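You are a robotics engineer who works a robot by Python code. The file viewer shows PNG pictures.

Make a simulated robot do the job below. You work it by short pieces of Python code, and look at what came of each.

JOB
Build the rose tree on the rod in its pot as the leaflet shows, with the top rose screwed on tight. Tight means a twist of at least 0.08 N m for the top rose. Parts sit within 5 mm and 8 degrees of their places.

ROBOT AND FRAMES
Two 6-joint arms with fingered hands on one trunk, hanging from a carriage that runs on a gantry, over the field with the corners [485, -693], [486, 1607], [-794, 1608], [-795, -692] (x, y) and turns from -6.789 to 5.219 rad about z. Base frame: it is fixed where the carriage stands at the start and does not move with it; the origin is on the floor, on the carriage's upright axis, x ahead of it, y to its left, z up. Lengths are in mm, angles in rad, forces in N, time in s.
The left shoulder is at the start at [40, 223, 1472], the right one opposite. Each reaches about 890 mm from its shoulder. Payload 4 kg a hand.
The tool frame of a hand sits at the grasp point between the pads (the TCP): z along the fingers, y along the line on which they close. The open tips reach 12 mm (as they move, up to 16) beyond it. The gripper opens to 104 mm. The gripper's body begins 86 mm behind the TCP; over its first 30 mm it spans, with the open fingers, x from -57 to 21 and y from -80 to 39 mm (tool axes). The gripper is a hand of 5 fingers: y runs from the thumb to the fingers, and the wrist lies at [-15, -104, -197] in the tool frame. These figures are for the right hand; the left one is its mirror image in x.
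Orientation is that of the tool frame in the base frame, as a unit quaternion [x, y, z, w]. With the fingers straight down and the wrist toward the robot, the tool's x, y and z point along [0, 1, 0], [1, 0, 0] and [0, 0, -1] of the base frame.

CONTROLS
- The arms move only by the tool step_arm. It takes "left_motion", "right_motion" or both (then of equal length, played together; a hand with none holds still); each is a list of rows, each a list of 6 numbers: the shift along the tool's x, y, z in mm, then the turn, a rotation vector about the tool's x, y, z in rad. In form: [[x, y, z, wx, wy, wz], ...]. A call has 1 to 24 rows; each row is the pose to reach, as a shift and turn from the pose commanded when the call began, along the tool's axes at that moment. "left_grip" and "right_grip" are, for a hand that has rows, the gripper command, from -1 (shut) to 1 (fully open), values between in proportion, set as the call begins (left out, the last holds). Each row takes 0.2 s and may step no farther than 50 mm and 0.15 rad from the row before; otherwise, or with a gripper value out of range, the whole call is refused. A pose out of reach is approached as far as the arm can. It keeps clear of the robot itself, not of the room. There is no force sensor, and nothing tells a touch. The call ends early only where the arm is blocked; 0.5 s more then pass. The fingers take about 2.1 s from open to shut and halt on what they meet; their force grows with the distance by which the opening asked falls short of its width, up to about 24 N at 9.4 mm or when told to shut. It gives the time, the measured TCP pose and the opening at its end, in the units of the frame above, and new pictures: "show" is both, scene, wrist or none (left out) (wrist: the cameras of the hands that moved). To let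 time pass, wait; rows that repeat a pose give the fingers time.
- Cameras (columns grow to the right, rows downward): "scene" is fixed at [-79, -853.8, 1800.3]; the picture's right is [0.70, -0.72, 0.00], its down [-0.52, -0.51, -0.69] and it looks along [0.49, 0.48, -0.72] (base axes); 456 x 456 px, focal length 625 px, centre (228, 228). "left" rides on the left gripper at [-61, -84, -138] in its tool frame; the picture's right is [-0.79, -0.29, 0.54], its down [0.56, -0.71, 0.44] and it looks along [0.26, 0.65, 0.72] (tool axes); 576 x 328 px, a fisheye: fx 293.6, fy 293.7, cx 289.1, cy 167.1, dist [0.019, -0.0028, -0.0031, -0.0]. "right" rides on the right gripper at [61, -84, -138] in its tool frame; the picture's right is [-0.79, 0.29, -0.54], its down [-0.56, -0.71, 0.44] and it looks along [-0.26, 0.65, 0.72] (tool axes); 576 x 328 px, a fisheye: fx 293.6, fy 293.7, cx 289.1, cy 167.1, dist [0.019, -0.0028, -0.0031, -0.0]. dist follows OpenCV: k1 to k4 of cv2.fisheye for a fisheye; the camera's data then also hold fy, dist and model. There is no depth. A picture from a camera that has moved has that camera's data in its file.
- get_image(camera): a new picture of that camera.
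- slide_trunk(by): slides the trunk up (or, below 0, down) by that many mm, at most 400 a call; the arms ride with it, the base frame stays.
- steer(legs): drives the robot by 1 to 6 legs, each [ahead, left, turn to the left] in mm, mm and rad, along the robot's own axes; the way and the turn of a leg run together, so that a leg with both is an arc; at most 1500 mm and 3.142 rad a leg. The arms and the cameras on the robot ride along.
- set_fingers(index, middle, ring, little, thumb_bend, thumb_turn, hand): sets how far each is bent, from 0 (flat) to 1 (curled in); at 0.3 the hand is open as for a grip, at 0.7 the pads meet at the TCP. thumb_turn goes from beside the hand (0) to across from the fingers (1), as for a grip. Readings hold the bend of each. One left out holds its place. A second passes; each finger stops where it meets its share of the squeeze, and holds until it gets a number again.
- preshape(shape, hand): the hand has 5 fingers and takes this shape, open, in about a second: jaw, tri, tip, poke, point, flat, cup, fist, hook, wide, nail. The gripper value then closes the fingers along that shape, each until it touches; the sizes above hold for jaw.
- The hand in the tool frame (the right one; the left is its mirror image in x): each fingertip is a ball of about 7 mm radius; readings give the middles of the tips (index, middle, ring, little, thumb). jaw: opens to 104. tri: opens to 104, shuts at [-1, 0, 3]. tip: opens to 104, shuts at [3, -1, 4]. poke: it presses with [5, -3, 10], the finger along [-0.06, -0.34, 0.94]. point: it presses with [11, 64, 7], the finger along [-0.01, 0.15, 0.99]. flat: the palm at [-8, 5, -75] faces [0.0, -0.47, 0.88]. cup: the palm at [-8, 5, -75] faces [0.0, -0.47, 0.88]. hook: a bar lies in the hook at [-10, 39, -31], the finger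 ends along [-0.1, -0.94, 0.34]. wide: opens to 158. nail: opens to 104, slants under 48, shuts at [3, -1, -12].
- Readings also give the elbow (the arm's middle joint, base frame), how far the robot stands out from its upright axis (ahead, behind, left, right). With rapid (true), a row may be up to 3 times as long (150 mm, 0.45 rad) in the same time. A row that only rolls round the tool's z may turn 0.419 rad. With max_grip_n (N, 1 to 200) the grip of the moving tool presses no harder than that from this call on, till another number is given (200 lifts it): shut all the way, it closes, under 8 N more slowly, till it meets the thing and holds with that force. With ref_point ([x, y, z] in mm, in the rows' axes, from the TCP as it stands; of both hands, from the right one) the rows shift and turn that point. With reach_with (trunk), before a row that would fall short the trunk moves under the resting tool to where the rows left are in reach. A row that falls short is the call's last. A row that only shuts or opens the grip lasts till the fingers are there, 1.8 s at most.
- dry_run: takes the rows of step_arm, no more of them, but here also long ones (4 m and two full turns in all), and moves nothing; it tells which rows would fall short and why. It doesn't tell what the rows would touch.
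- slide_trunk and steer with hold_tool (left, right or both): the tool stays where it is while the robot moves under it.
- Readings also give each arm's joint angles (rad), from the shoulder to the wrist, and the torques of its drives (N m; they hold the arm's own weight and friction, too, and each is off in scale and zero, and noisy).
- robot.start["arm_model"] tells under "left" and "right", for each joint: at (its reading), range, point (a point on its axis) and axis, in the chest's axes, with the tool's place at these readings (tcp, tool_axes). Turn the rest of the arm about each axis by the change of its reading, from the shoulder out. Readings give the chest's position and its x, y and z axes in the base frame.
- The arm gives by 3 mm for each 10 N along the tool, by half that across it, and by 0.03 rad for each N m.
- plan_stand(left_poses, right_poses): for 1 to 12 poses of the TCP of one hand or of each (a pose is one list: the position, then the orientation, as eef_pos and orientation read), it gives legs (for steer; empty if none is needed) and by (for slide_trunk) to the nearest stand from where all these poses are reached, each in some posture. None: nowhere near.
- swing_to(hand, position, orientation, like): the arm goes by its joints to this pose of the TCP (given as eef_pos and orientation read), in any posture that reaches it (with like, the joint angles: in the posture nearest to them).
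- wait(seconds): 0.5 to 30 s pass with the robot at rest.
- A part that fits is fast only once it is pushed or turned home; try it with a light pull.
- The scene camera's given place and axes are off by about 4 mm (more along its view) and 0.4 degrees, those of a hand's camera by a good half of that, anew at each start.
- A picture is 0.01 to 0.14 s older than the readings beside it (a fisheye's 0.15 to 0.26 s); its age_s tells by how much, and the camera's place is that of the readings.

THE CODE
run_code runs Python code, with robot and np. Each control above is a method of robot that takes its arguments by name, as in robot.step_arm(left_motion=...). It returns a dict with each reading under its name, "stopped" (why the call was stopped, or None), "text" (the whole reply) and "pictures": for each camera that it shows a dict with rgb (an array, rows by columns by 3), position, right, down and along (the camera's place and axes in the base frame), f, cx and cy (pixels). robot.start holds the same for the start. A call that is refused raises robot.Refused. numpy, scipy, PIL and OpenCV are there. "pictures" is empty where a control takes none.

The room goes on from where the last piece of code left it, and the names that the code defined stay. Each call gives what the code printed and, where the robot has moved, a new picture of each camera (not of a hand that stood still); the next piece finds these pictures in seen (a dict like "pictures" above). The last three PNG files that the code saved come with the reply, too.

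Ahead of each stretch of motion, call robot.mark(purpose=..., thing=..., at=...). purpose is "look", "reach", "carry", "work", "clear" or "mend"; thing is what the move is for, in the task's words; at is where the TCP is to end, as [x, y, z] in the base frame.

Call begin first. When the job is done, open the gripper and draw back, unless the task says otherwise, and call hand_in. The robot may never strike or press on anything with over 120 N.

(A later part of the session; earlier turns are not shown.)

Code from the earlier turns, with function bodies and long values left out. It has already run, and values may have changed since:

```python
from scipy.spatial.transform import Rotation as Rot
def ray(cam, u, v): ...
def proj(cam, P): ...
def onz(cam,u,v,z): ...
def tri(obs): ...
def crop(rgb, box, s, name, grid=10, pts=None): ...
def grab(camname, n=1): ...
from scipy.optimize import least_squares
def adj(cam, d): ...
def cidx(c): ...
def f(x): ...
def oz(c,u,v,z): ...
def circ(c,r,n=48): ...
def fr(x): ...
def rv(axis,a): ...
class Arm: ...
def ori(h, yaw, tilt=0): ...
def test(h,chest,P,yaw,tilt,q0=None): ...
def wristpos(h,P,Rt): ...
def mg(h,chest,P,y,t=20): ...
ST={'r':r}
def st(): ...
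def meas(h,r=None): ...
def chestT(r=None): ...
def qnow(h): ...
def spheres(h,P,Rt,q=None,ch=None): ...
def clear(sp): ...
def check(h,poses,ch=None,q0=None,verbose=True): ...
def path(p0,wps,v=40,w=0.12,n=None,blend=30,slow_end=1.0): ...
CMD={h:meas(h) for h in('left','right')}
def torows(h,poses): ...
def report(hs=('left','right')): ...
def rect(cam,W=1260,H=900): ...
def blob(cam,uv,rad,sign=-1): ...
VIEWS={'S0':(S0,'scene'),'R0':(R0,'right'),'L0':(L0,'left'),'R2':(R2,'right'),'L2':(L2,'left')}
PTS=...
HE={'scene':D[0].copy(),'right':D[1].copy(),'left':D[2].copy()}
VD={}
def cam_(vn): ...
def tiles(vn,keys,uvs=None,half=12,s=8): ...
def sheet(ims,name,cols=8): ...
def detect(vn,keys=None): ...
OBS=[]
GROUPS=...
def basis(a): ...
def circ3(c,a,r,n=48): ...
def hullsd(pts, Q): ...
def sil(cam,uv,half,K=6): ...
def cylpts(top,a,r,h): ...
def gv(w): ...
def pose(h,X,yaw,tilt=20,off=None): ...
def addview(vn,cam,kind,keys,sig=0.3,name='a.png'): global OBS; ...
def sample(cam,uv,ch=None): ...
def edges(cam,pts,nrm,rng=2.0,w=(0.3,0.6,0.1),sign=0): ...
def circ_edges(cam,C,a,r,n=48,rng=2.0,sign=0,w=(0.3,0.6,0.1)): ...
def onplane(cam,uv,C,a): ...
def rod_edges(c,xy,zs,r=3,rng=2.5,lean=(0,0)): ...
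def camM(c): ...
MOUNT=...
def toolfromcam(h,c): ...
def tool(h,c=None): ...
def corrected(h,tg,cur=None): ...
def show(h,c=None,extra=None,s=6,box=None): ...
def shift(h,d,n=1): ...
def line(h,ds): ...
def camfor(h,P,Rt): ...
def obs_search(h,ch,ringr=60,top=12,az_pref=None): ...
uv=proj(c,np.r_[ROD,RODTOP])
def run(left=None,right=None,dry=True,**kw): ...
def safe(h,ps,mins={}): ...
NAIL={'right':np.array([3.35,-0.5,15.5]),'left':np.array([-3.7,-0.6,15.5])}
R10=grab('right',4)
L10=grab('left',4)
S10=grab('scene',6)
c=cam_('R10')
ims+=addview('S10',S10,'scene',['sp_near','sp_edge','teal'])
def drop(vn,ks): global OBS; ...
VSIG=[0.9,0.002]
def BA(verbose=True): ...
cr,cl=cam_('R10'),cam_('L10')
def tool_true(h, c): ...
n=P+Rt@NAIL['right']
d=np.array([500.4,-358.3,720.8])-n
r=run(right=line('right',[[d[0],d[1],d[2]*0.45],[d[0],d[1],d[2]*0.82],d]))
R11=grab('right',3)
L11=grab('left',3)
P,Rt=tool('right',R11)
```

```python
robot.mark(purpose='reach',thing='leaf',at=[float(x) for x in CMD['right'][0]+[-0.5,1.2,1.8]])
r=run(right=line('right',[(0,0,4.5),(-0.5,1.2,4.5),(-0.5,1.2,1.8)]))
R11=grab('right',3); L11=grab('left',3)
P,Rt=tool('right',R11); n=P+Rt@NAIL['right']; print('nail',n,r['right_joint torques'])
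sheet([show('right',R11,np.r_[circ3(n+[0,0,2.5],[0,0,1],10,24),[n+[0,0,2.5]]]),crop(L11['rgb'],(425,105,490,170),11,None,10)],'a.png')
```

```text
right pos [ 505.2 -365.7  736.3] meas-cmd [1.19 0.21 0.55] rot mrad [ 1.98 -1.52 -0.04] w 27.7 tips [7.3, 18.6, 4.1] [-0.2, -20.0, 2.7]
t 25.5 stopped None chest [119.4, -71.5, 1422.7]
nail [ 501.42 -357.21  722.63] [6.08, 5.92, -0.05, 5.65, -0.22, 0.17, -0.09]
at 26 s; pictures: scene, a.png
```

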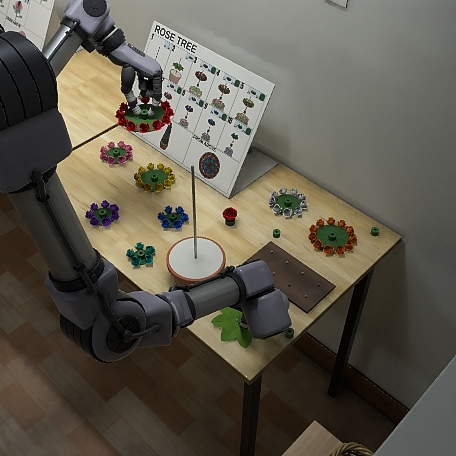

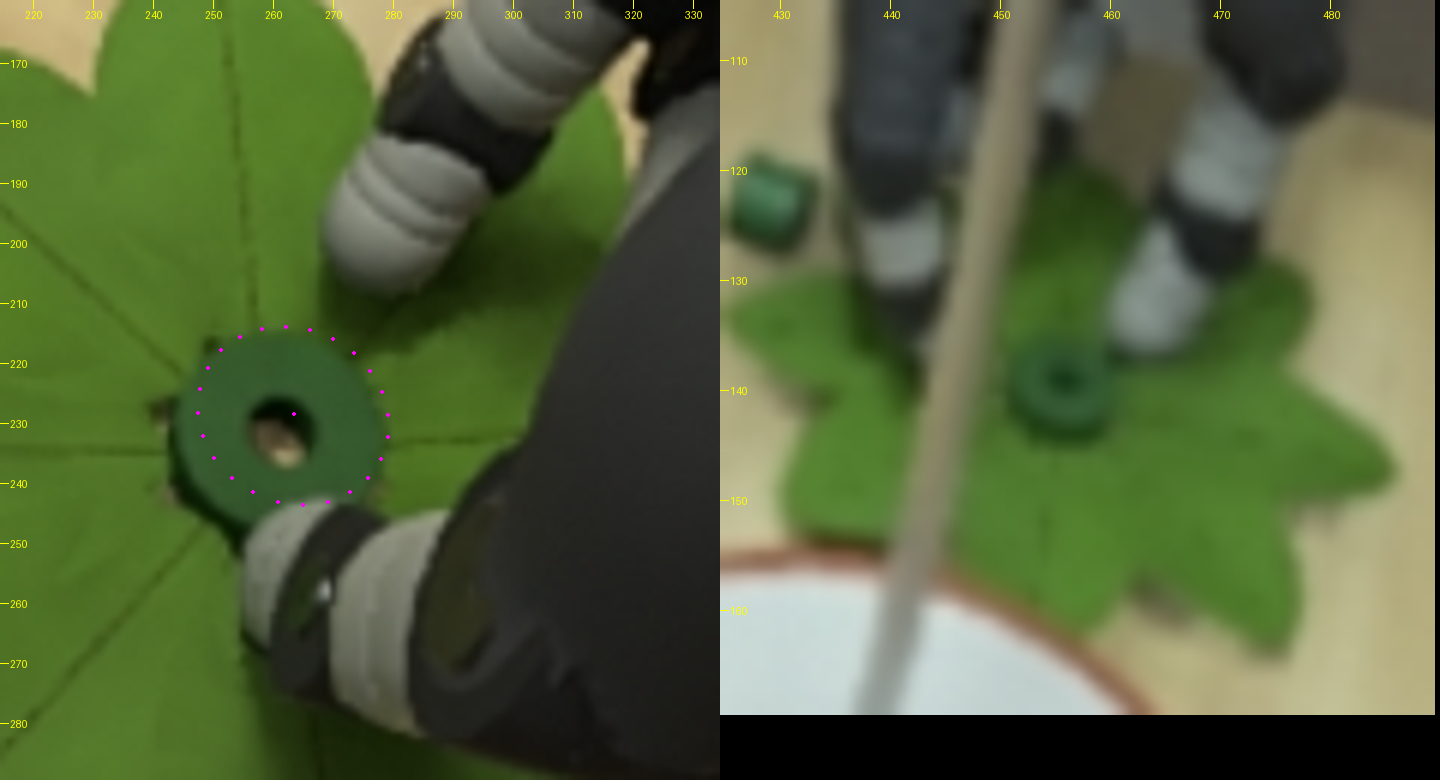

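```python
r=run(right=line('right',[(0,0,0)]),right_grip=-1,max_grip_n=8)
Ra=grab('right',3); La=grab('left',3)
robot.mark(purpose='carry',thing='leaf',at=[float(x) for x in CMD['right'][0]+[0,0,24]])
r=run(right=line('right',[(0,0,4),(0,0,10),(0,0,17),(0,0,24)]))
R12=grab('right',3); L12=grab('left',3)
sheet([show('right',Ra),crop(La['rgb'],(425,105,490,170),11,None,10),show('right',R12),crop(L12['rgb'],(425,105,490,170),11,None,10)],'a.png',2)
```

```text
right pos [ 505.3 -365.6  736.3] meas-cmd [1.29 0.31 0.55] rot mrad [ 0.29  0.03 -2.55] w 29.6 tips [7.3, 18.6, 4.1] [-0.6, -21.3, 2.6]
t 30.7 stopped None chest [119.5, -71.4, 1422.8]
right pos [ 502.7 -366.5  759.9] meas-cmd [-1.31 -0.59  0.15] rot mrad [ 1.98 -1.52 -0.04] w 23.9 tips [7.0, 18.4, 4.4] [0.1, -22.2, 3.0]
t 32.0 stopped None chest [119.2, -71.4, 1422.7]
at 33 s; pictures: scene, right, a.png
```

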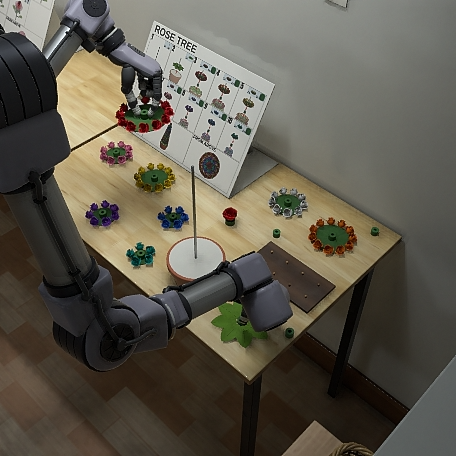

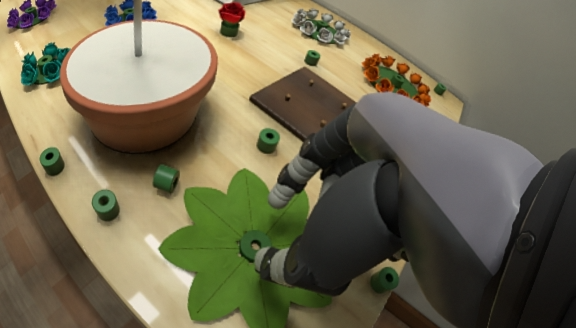

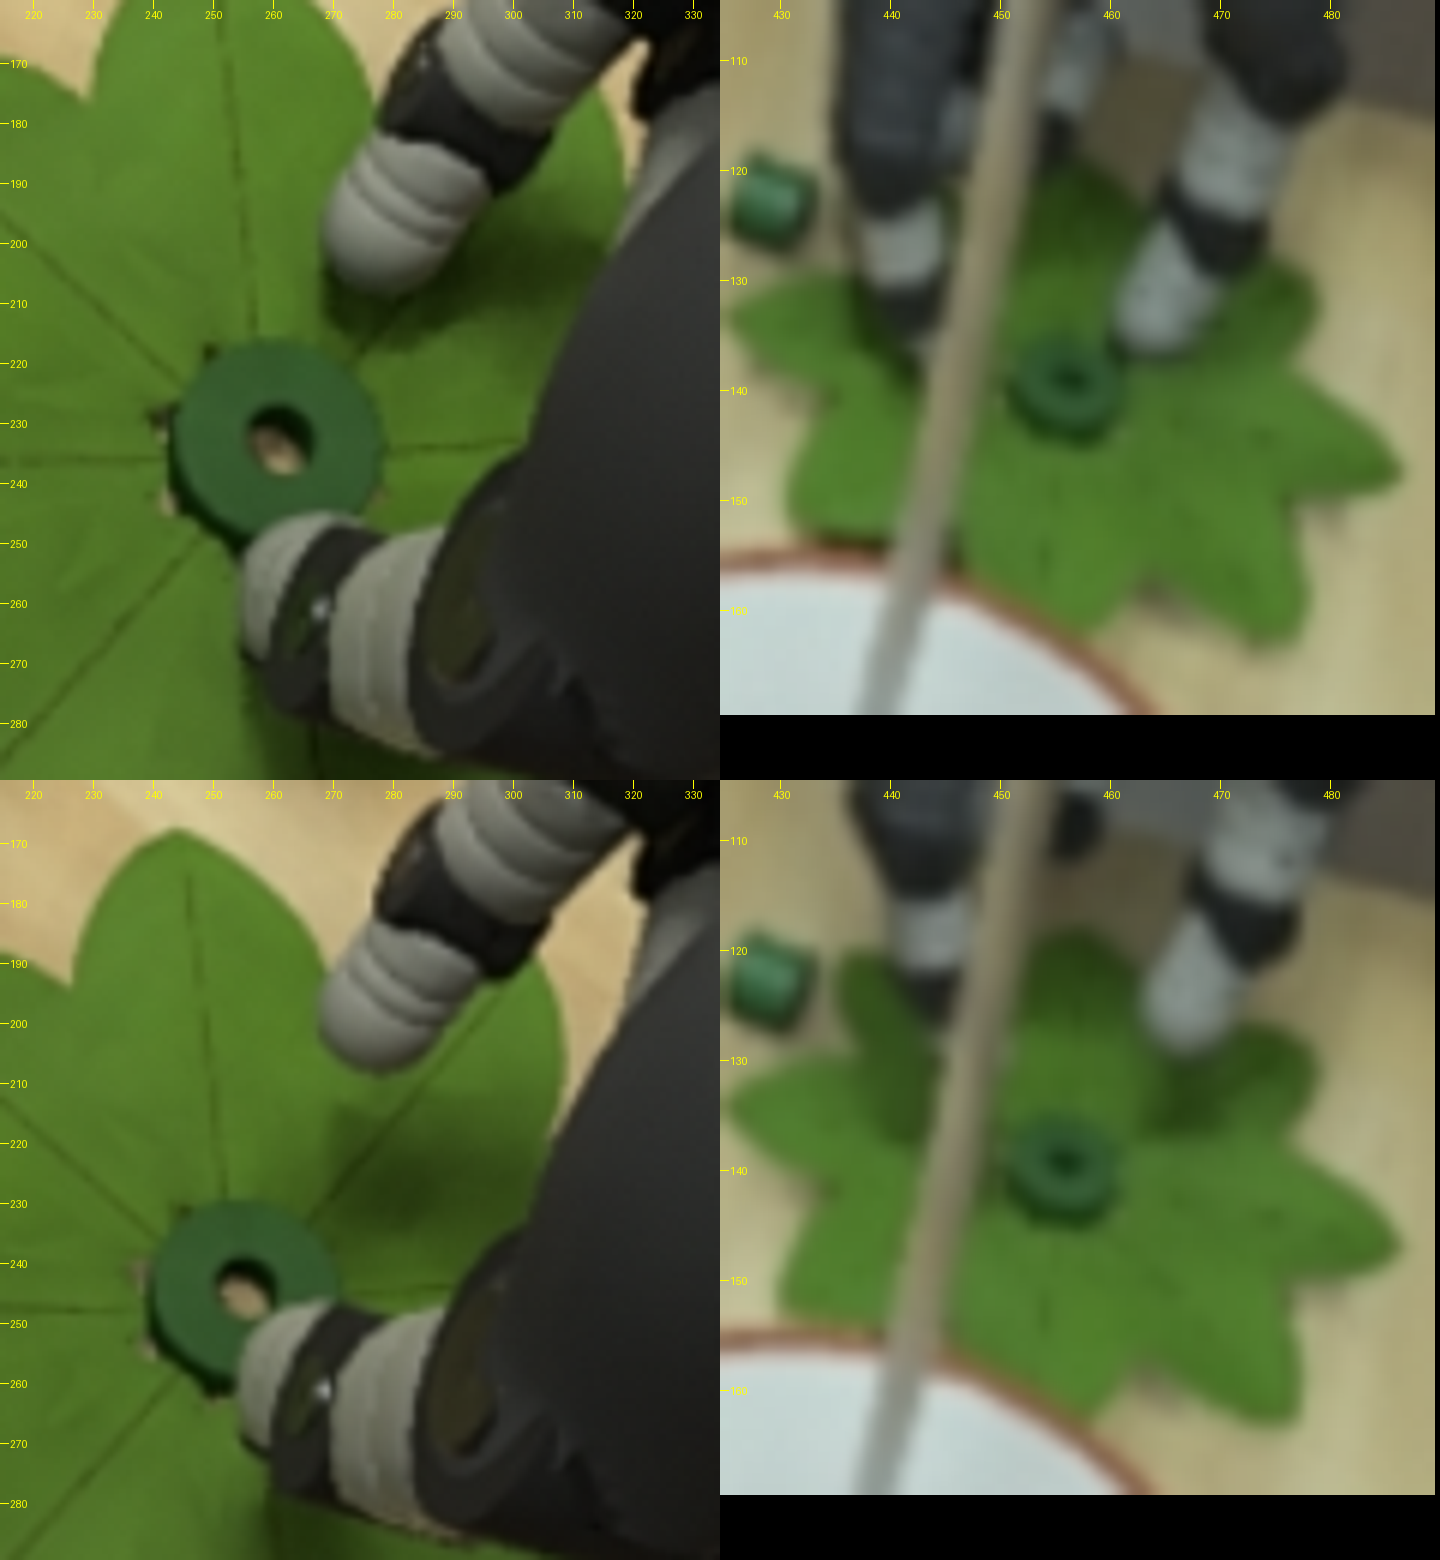

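```python
def localize(h,c,keys,sig=0.25,vn='tmp'):
    # refine one hand camera's pose on known points
    c0=adj(c,HE[h]); VIEWS[vn]=(c,h); VD[vn]=np.zeros(6); d=detect(vn,keys); ks=list(d)
    X=np.array([PTS[k] for k in ks]); uv=np.array([d[k] for k in ks])
    s=least_squares(lambda x:np.r_[((np.atleast_2d(proj(adj(c0,x),X))-uv)/sig).ravel(),x[:3]/0.7,x[3:]/0.0015],np.zeros(6),x_scale=[1,1,1,.002,.002,.002],loss='soft_l1',f_scale=1.5)
    VD[vn]=s.x; e=s.fun[:2*len(ks)].reshape(-1,2)*sig
    print('localize',h,s.x*[1,1,1,1e3,1e3,1e3],{k:ee.round(2).tolist() for k,ee in zip(ks,e)}); return adj(c0,s.x)
c=localize('right',R12,['sp_near','sp_set','sp8','sp_mid','sp_edge','pin1','pin5'])
hub=onz(c,255.3,244.9,725.2); P,Rt=tool_true('right',c); n=P+Rt@NAIL['right']; print(hub,n)
d=np.r_[hub[:2]-n[:2],724.2-n[2]]; print(d)
robot.mark(purpose='mend',thing='leaf',at=[float(x) for x in CMD['right'][0]+d])
r=run(right=line('right',[[d[0],d[1],d[2]*0.45],[d[0],d[1],d[2]*0.82],d]),right_grip=gv(27))
Ra=grab('right',3); c=localize('right',Ra,['sp_near','sp_set','sp8','sp_mid','pin1','pin5'])
P,Rt=tool_true('right',c); n=P+Rt@NAIL['right']; print('nail',n,r['right_joint torques'])
show('right',Ra,np.r_[circ3(n+[0,0,1],[0,0,1],11,24),[n+[0,0,1]]]).save('a.png')
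```

```text
localize right [-0.16  1.01  0.71 -1.43  0.22  0.55] {'sp_near': [0.12, -0.09], 'sp_set': [-0.09, -0.01], 'sp8': [-0.02, 0.15], 'sp_mid': [0.19, -0.74], 'sp_edge': [0.04, -0.08], 'pin1': [-0.1, 0.57], 'pin5': [-0.1, 0.16]}
[ 499.14 -358.49  725.2 ] [ 500.98 -358.17  746.09]
[ -1.84  -0.31 -21.89]
right pos [ 501.6 -366.4  739. ] meas-cmd [-0.57 -0.17  1.14] rot mrad [ 1.98 -1.52 -0.04] w 23.9 tips [7.0, 18.4, 4.4] [0.1, -22.2, 3.0]
t 33.7 stopped None chest [119.2, -71.5, 1422.7]
localize right [ 0.14  0.12 -1.27  0.62 -0.2  -0.8 ] {'sp_near': [-0.08, 0.05], 'sp_set': [0.0, 0.02], 'sp8': [-0.05, 0.08], 'sp_mid': [-0.21, 0.0], 'pin1': [0.05, 0.02], 'pin5': [0.32, -0.27]}
nail [ 499.44 -358.66  725.52] [7.41, 6.0, -0.01, 6.12, -0.19, 0.4, -0.07]
at 34 s; pictures: scene, right, a.png
```

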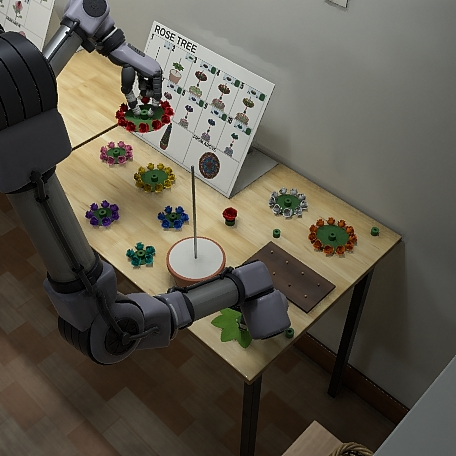

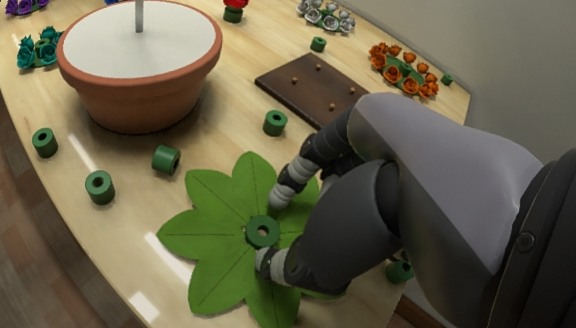

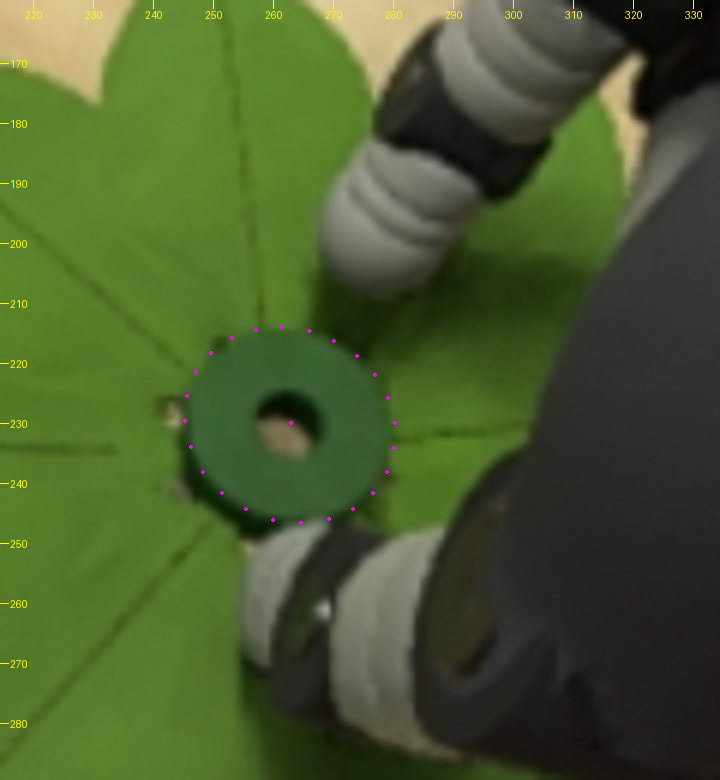

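```python
r=run(right=line('right',[(0,0,-1.1)]))
r=run(right=line('right',[(0,0,0)]),right_grip=-1,max_grip_n=8)
Ra=grab('right',2); La=grab('left',2)
c=localize('right',Ra,['sp_near','sp_set','sp8','sp_mid','pin1','pin5'])
P,Rt=tool_true('right',c); n=P+Rt@NAIL['right']; print('nail',n,r['right_joint torques'])
sheet([show('right',Ra),crop(La['rgb'],(425,105,490,170),11,None,10)],'a.png',2)
```

```text
right pos [ 502.  -366.7  738.7] meas-cmd [-0.17 -0.47  1.94] rot mrad [ 0.12 -0.22 -1.41] w 24.0 tips [7.0, 18.4, 4.4] [0.1, -22.2, 3.0]
t 34.3 stopped None chest [119.3, -71.5, 1422.8]
right pos [ 502.1 -366.3  738.5] meas-cmd [-0.07 -0.07  1.74] rot mrad [ 1.98 -1.52 -0.04] w 0.4 tips [5.6, 6.0, 4.6] [0.0, -11.3, 3.5]
t 35.4 stopped None chest [119.3, -71.5, 1422.8]
localize right [ 0.21  0.39  0.74 -0.01  0.14 -0.54] {'sp_near': [0.03, 0.02], 'sp_set': [0.06, -0.01], 'sp8': [-0.12, 0.15], 'sp_mid': [-0.15, -0.1], 'pin1': [-0.09, 0.09], 'pin5': [0.36, -0.14]}
nail [ 499.49 -358.74  723.68] [6.23, 6.84, -0.02, 6.22, -0.3, 0.23, -0.04]
at 35 s; pictures: scene, right, a.png
```

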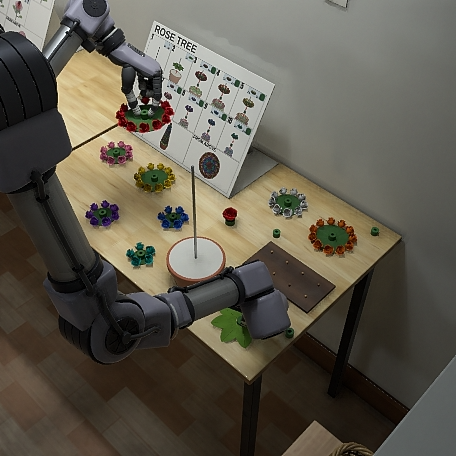

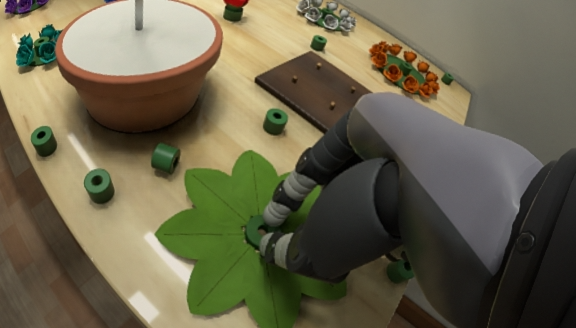

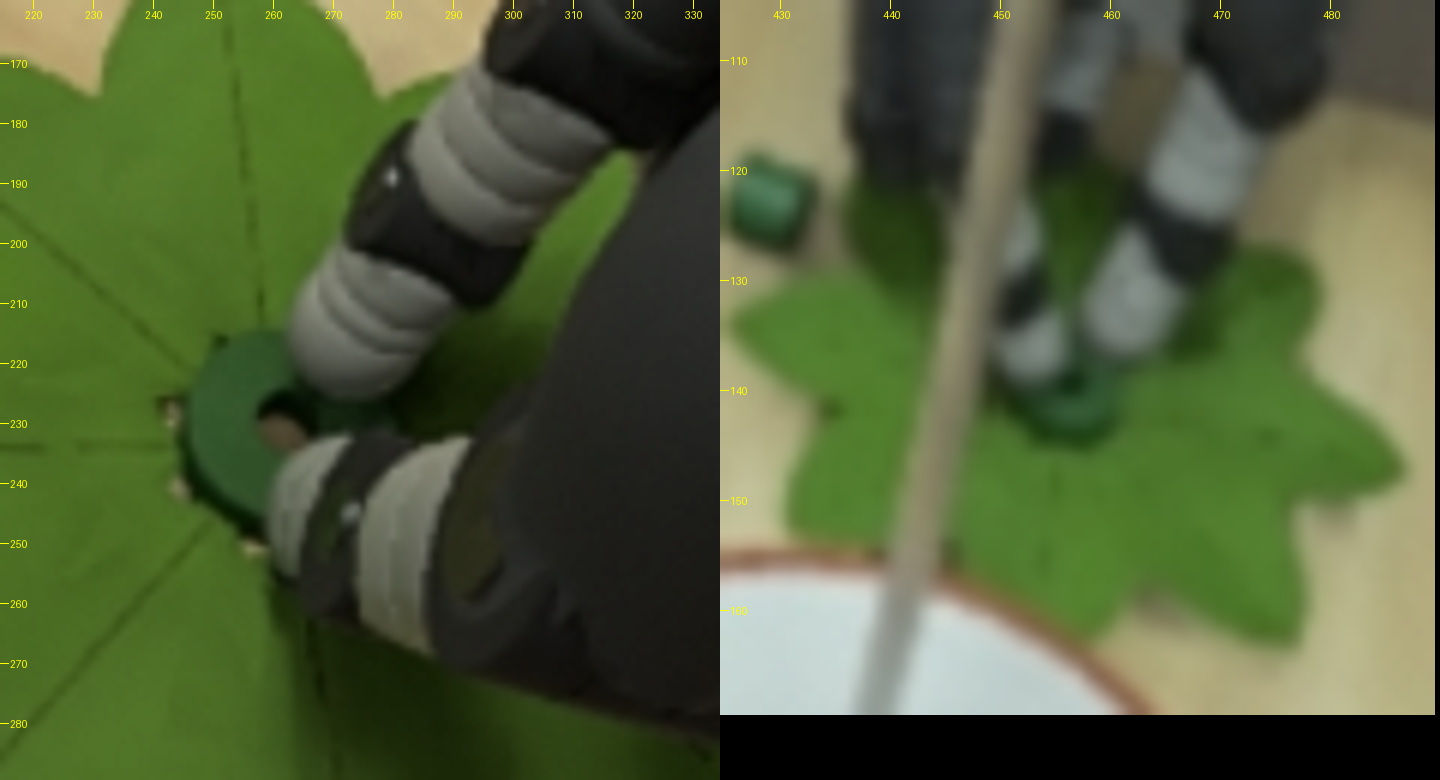

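```python
robot.mark(purpose='mend',thing='leaf',at=[float(x) for x in CMD['right'][0]+[0,0,16]])
r=run(right=line('right',[(0,0,0),(0,0,0),(0,0,8),(0,0,16)]),right_grip=gv(30))
r=robot.preshape(shape='nail',hand='right'); ST['r']=r; print(r['right_fingertips'],r['right_gripper_width'])
r=run(right=line('right',[(0,0,0)]),right_grip=gv(31)); print(r['right_fingertips'],r['right_bend'])
Ra=grab('right',3); La=grab('left',3); Sa=grab('scene',4)
sheet([show('right',Ra),crop(La['rgb'],(425,90,495,160),11,None,10)],'a.png',2)
crop(Sa['rgb'],(205,285,295,350),12,'b.png',10)
```

```text
right pos [ 500.3 -365.4  752.6] meas-cmd [-1.87  0.83 -0.16] rot mrad [ 1.98 -1.52 -0.04] w 30.3 tips [7.1, 21.2, 4.0] [0.3, -23.6, 2.1]
t 37.2 stopped None chest [119.3, -71.4, 1422.7]
[[11.3, 57.6, 3.0], [-10.4, -4.7, -47.1], [-25.9, -6.8, -56.1], [-42.0, -9.6, -61.6], [-1.0, -57.9, 1.5]] 96.9
right pos [ 500.5 -365.5  752.8] meas-cmd [-1.67  0.73  0.04] rot mrad [ 1.98 -1.52 -0.04] w 30.5 tips [8.5, 21.2, -11.0] [0.0, -24.1, -12.9]
t 40.5 stopped None chest [119.3, -71.4, 1422.7]
[[8.5, 21.2, -11.0], [-10.4, -4.7, -47.1], [-25.6, -7.6, -54.6], [-42.0, -9.6, -61.6], [0.0, -24.1, -12.9]] [0.7, 0.93, 0.95, 0.96, 0.5, 1.0]
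at 41 s; pictures: scene, right, a.png, b.png
```

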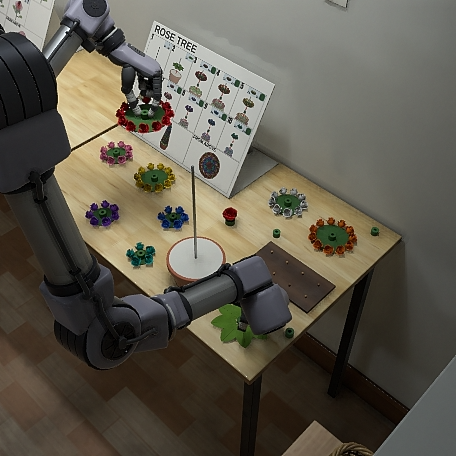

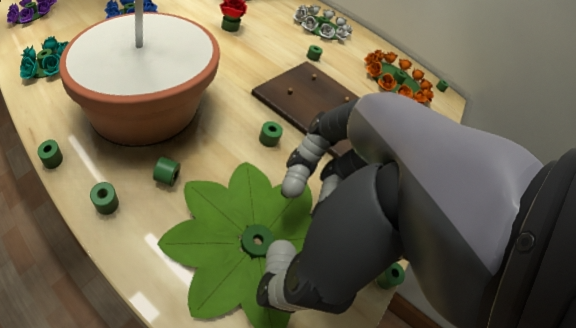

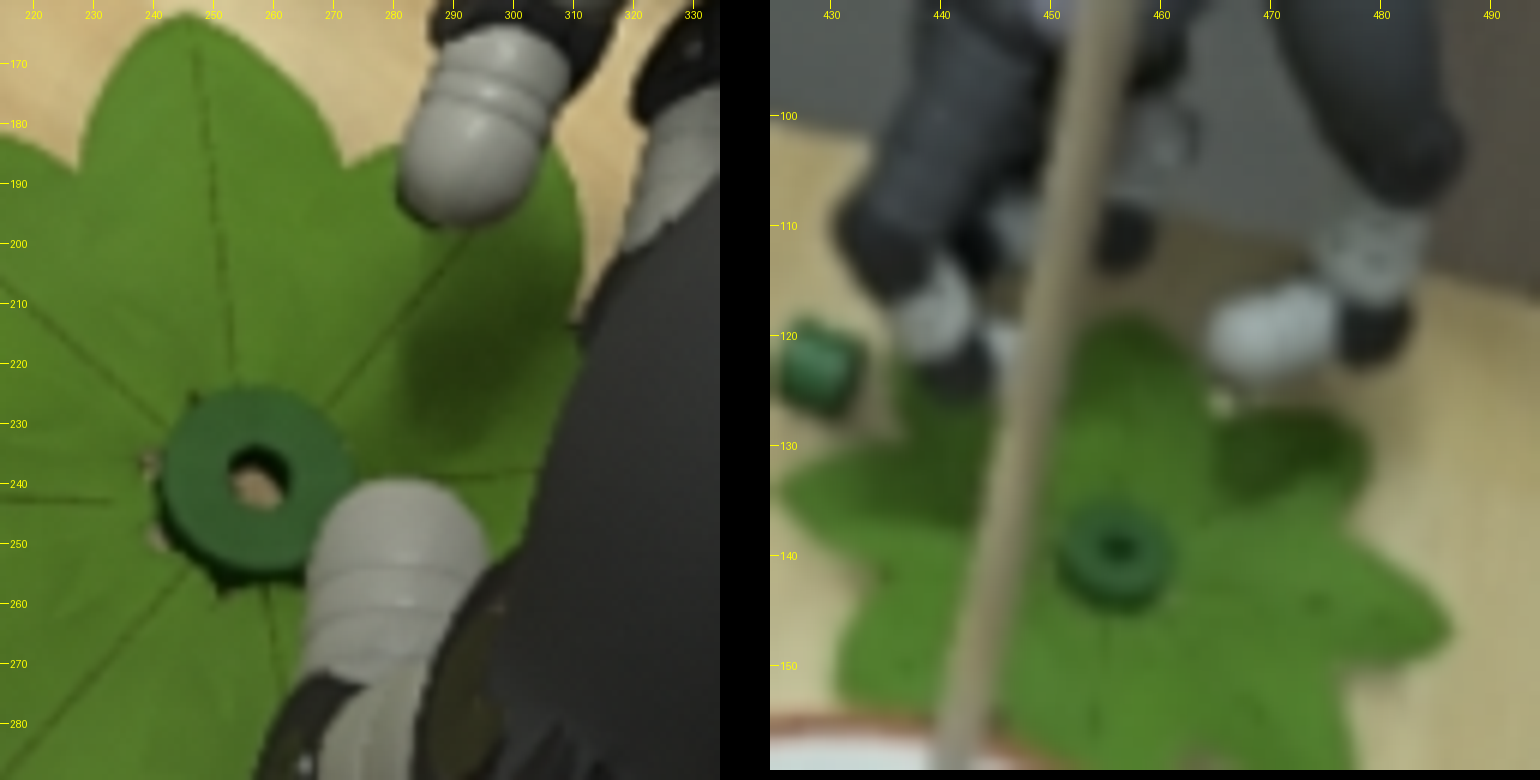

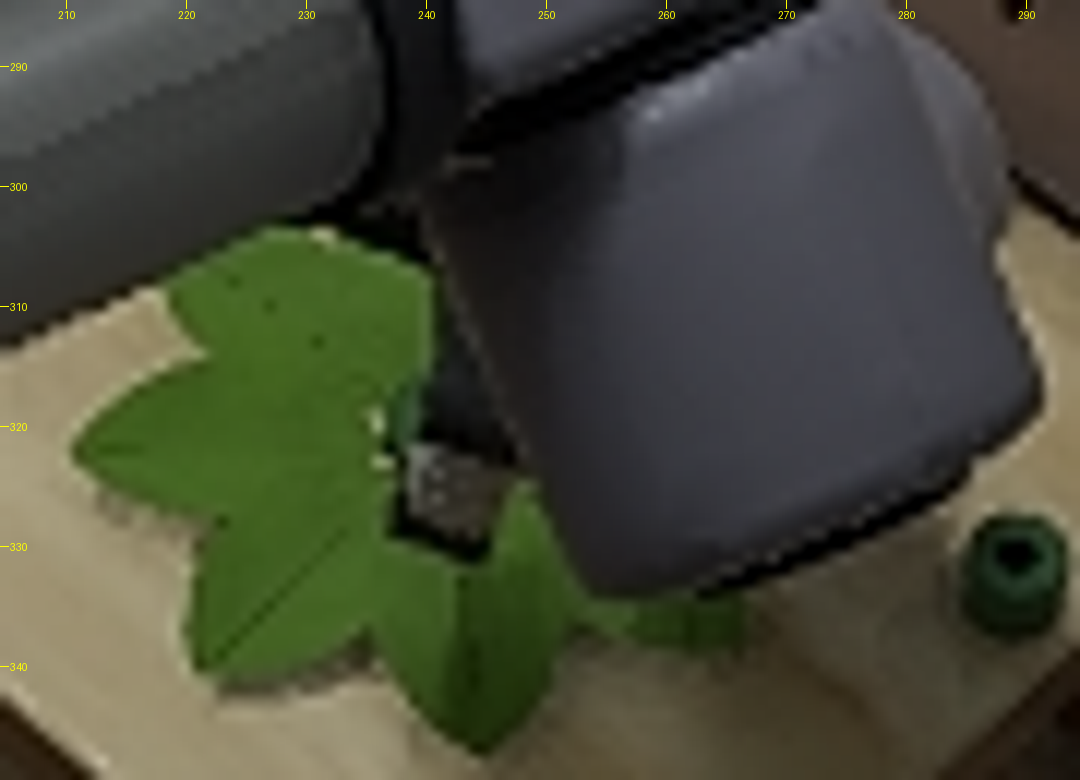

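```python
KR=['sp_near','sp_set','sp8','sp_mid','pin1','pin5']
c=localize('right',Ra,KR)
hub=onz(c,257.9,239.3,725.2); P,Rt=tool_true('right',c); N2=np.array([3.8,-1.4,-2.0]); n=P+Rt@N2; print(hub,n)
tg=corrected('right',pose('right',[hub[0],hub[1],722.0],20,20,N2),(P,Rt))
pr=path(CMD['right'],[tg],n=4); safe('right',pr)
robot.mark(purpose='reach',thing='leaf',at=[float(x) for x in tg[0]])
r=run(right=pr)
Ra=grab('right',3); La=grab('left',2); c=localize('right',Ra,KR)
P,Rt=tool_true('right',c); n=P+Rt@N2; print('nail',n,r['right_joint torques'])
sheet([show('right',Ra,np.r_[circ3(n+[0,0,3],[0,0,1],11,24),[n+[0,0,3]]]),crop(La['rgb'],(425,100,495,170),11,None,10)],'a.png',2)
```

```text
localize right [ 0.33  1.34  0.62 -0.58  0.35 -0.91] {'sp_near': [0.13, 0.02], 'sp_set': [-0.04, 0.05], 'sp8': [-0.02, 0.11], 'sp_mid': [-0.1, 0.0], 'pin1': [-0.25, -0.0], 'pin5': [0.38, -0.13]}
[ 499.1  -358.44  725.2 ] [ 500.41 -363.45  755.94]
right n 4 ikerr 0.0 margin 0.68 dq 0.08 {'rod': 136, 'stack': 75, 'table': 14, 'leaflet': 337, 'wall': 385} q [-0.01  0.28  1.14  1.09 -0.82 -0.81]
right pos [ 501.6 -361.3  719.5] meas-cmd [ 0.79 -0.23  0.84] rot mrad [-0.66  1.56 -5.33] w 31.4 tips [8.9, 21.8, -11.7] [1.1, -23.4, -13.2]
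t 41.6 stopped None chest [119.4, -71.6, 1422.9]
localize right [ 1.04 -0.92 -1.05  1.71  1.13 -0.56] {'sp_near': [0.12, 0.19], 'sp_set': [-0.23, -0.08], 'sp8': [0.28, -0.09], 'sp_mid': [0.08, -0.51], 'pin1': [-5.12, 7.21], 'pin5': [0.32, -0.21]}
nail [ 500.48 -358.3   725.59] [6.39, 6.32, -0.03, 5.0, -0.46, 0.33, -0.16]
at 42 s; pictures: scene, right, a.png
```

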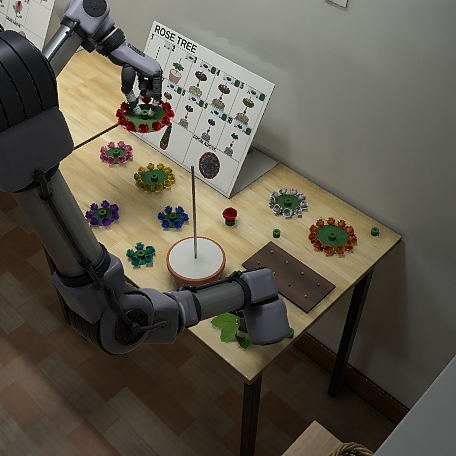

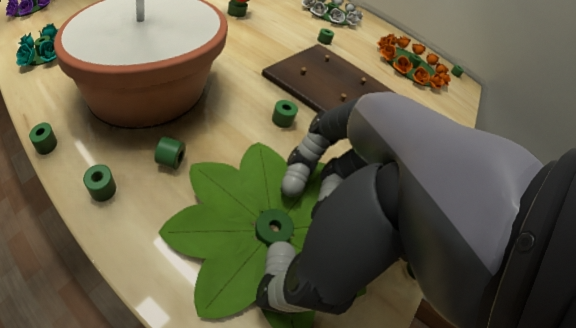

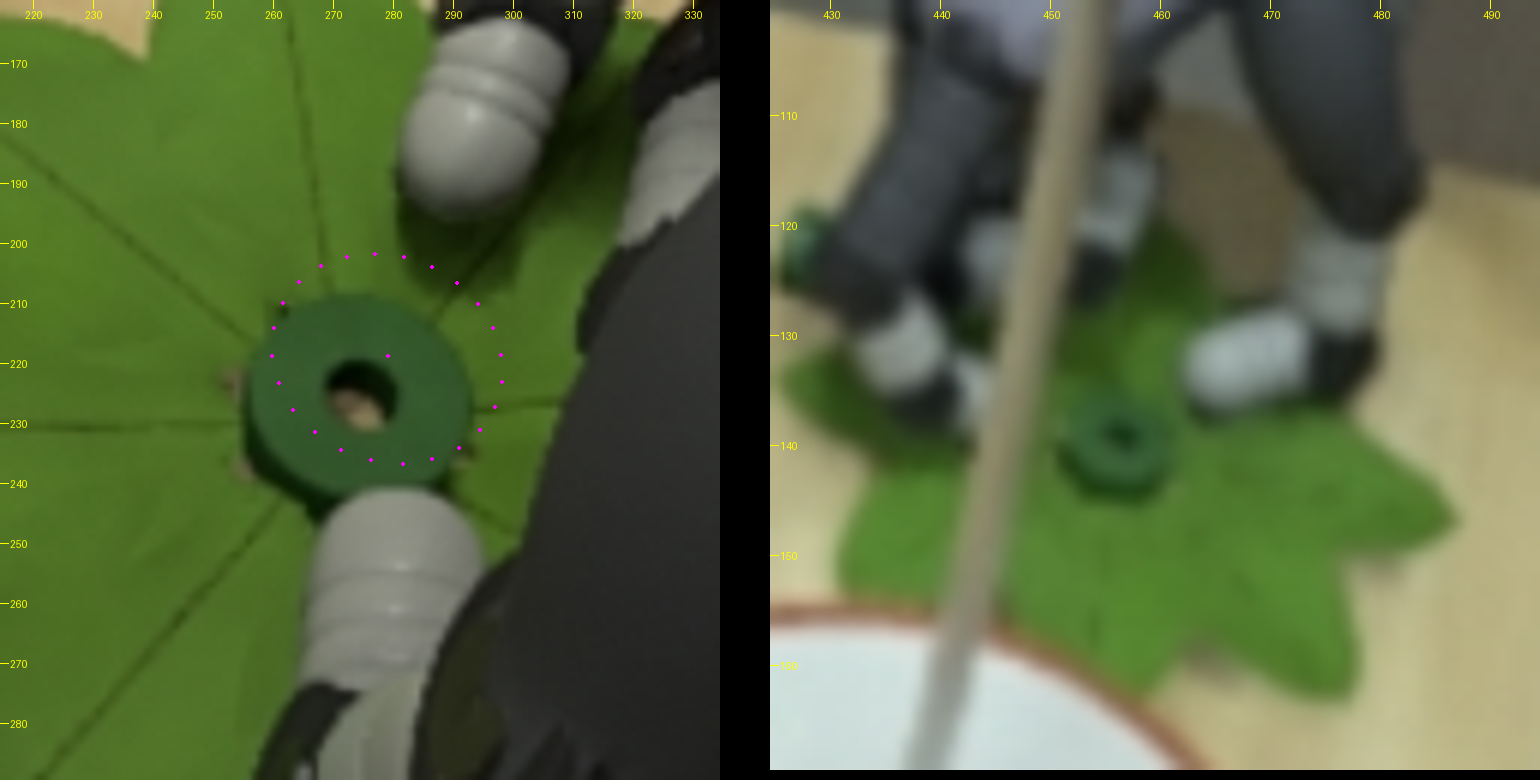

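```python
r=run(right=line('right',[(0,0,0)]),right_grip=-1,max_grip_n=5)
Ra=grab('right',2); La=grab('left',2); c=localize('right',Ra,['sp_near','sp_set','sp8','sp_mid','pin5'])
P,Rt=tool_true('right',c); n=P+Rt@N2; print('nail',n,r['right_joint torques'])
sheet([show('right',Ra,np.r_[circ3(n+[0,0,3],[0,0,1],11,24),[n+[0,0,3]]]),crop(La['rgb'],(425,100,495,170),11,None,10)],'a.png',2)
```

```text
right pos [ 501.8 -361.4  719.4] meas-cmd [ 0.99 -0.33  0.74] rot mrad [-3.4   1.07 -5.24] w 21.3 tips [7.4, 14.6, -11.9] [1.1, -18.7, -13.4]
t 42.3 stopped None chest [119.3, -71.5, 1422.7]
localize right [-0.02  0.73  0.32  0.49  0.74  0.41] {'sp_near': [0.06, -0.03], 'sp_set': [0.01, -0.03], 'sp8': [-0.18, 0.36], 'sp_mid': [0.06, -2.46], 'pin5': [0.1, 0.13]}
nail [ 499.39 -358.79  723.55] [7.23, 5.78, 0.01, 5.2, -0.22, 0.29, -0.07]
at 42 s; pictures: scene, right, a.png
```

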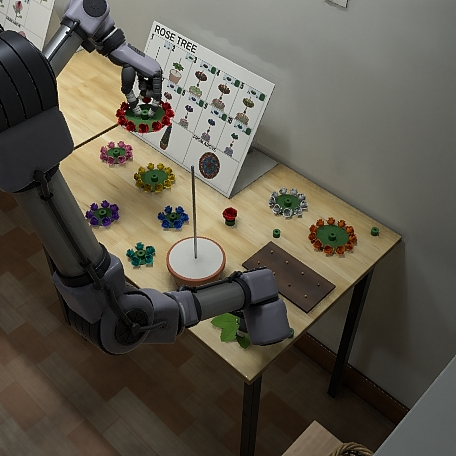

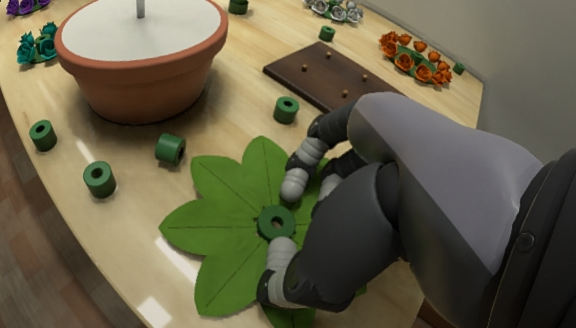

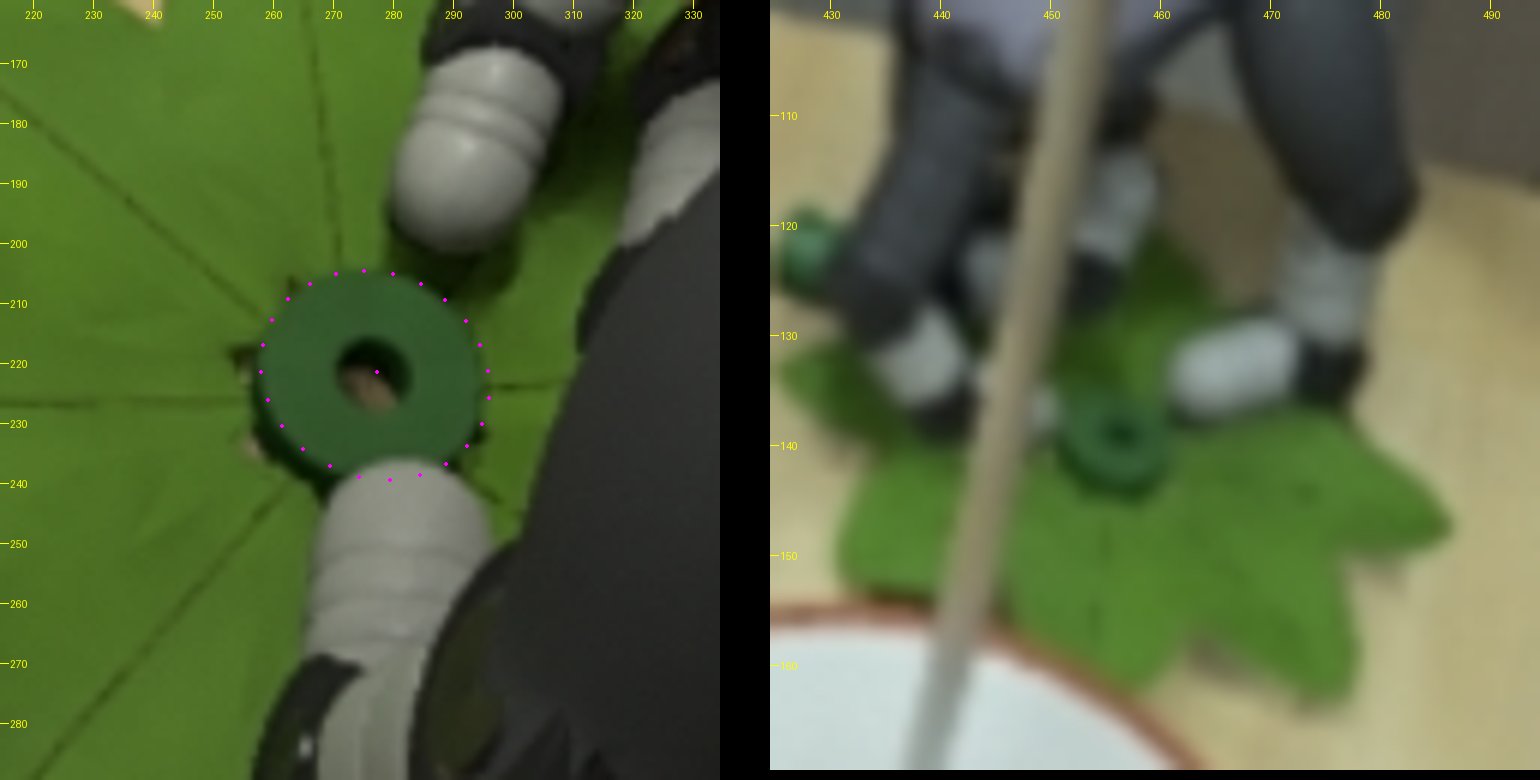

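```python
Ra=grab('right',2)
robot.mark(purpose='carry',thing='leaf',at=[float(x) for x in CMD['right'][0]+[0,0,26]])
r=run(right=line('right',[(0,0,4),(0,0,10),(0,0,18),(0,0,26)]))
R12=grab('right',3); L12=grab('left',3)
sheet([show('right',Ra),show('right',R12),crop(L12['rgb'],(420,95,500,170),9,None,10)],'a.png',2)
```

```text
right pos [ 499.3 -359.7  744.6] meas-cmd [-1.51  1.37 -0.06] rot mrad [-3.4   1.07 -5.24] w 12.3 tips [7.1, 11.0, -10.9] [-0.4, -17.6, -12.7]
t 43.5 stopped None chest [119.2, -71.4, 1422.7]
at 44 s; pictures: scene, right, a.png
```

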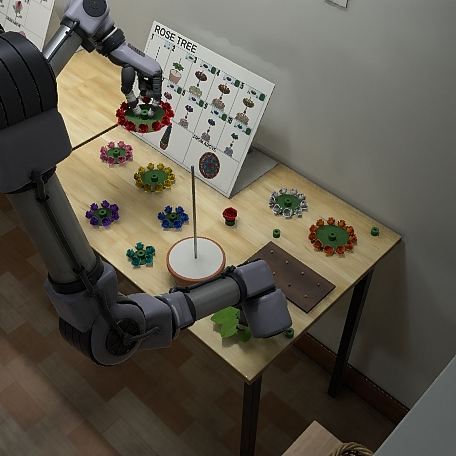

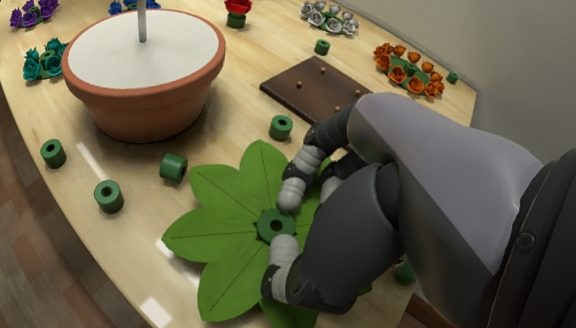

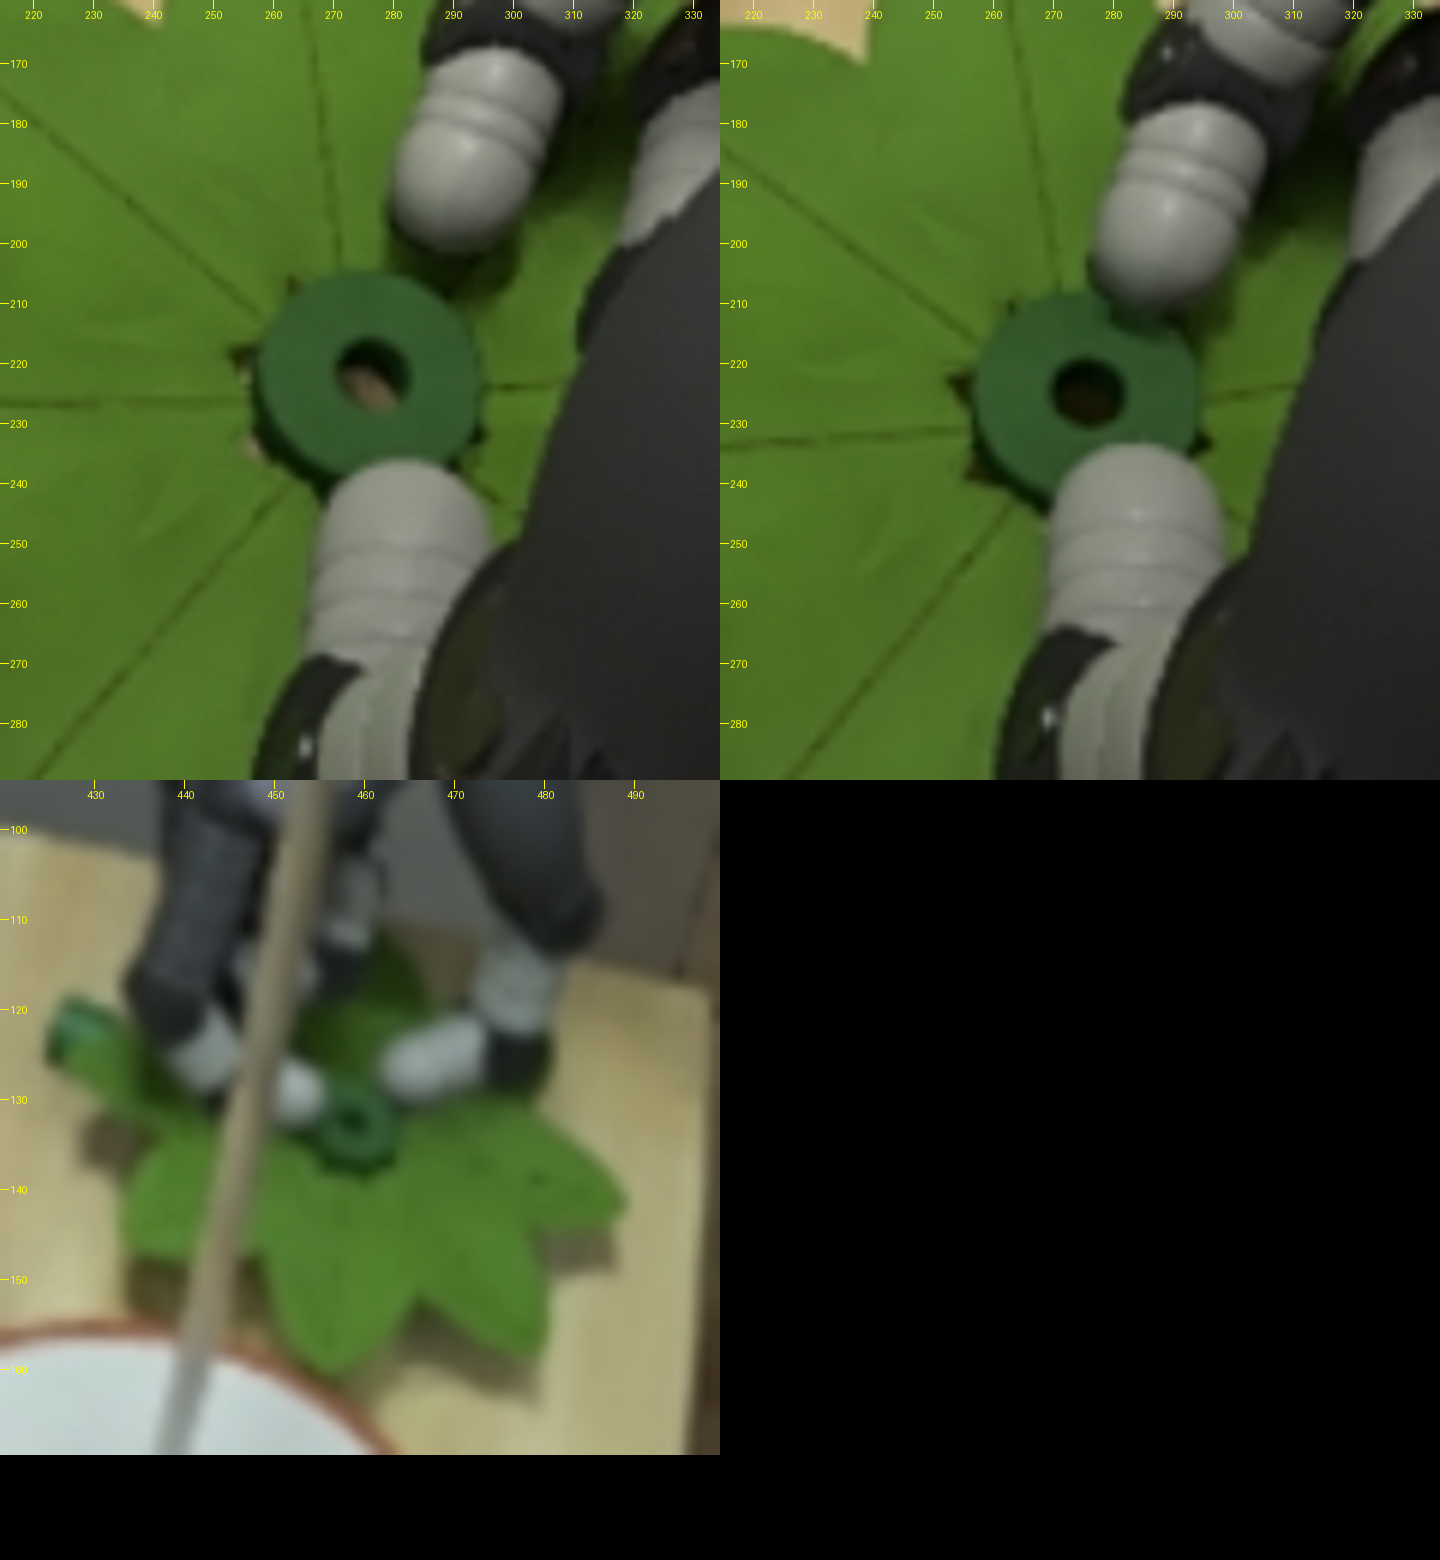

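```python
ROD=np.array([520.6,-200.3])
def partpos_tool(h,uv,height_ref,tilt_pose):
    pass
c=adj(R12,HE['right']); P,Rt=tool_true('right',c)
X=onz(c,276.3,225.5,(P+Rt@N2)[2]+1.2); HELD={'right':Rt.T@(X-P)}; print(HELD)
def hp(h,X,yaw,tilt=20): return pose(h,X,yaw,tilt,HELD[h])
wr=[hp('right',[505,-350,860],20),hp('right',[512,-315,1040],20),hp('right',[517,-270,1066],20),hp('right',[ROD[0],ROD[1],1062],20),hp('right',[ROD[0],ROD[1],1051],20)]
pr=path(CMD['right'],wr,v=38,blend=18); safe('right',pr,dict(rod=5))
print(np.array([p+Rt_@HELD['right'] for p,Rt_ in pr]).round(0))
robot.mark(purpose='carry',thing='leaf',at=[float(x) for x in pr[-1][0]])
r=run(right=pr)
def both(n=4): return grab('right',n),grab('left',n)
Ra,La=both(); cl=adj(La,HE['left']); uv=proj(cl,np.r_[ROD,1040])
sheet([show('right',Ra),crop(La['rgb'],(uv[0]-40,max(0,uv[1]-40),uv[0]+40,uv[1]+45),9,None,10)],'a.png',2)
```

```text
{'right': array([ 3.93, -3.39, -3.23])}
right n 13 ikerr 0.0 margin 0.18 dq 0.25 {'rod': 34, 'stack': 75, 'table': 58, 'leaflet': 342, 'wall': 361} q [-0.01 -0.22  2.27  0.3  -1.73 -0.16]
[[ 498. -358.  767.]
 [ 501. -355.  804.]
 [ 504. -352.  841.]
 [ 506. -347.  878.]
 [ 507. -339.  914.]
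 [ 509. -332.  951.]
 [ 510. -325.  987.]
 [ 511. -318. 1023.]
 [ 514. -298. 1050.]
 [ 517. -265. 1065.]
 [ 519. -228. 1064.]
 [ 520. -204. 1060.]
 [ 521. -200. 1051.]]
Traceback (most recent call last):
  File "code43", line 12, in <module>
    r=run(right=pr)
  File "code31", line 7, in run
    if 'every row is in reach' not in d['text']: raise RuntimeError('dry run: '+d['text'])
                                                 ^^^^^^^^^^^^^^^^^^^^^^^^^^^^^^^^^^^^^^^^^
RuntimeError: dry run: right hand would fall short: row 13 (row 13: the arm would meet the robot's body; short by 8.0 mm and 0.0 rad; the last pose is in reach with the trunk moved by 50.0 mm; with reach_with the robot looks for a place from which the rows are in reach)
right fingertips at the last pose, as now bent (base frame): [[534.0, -195.0, 1060.0], [530.0, -228.0, 1094.0], [534.0, -246.0, 1094.0], [537.0, -263.0, 1095.0], [509.0, -212.0, 1059.0]]
at 44 s; pictures: scene
```

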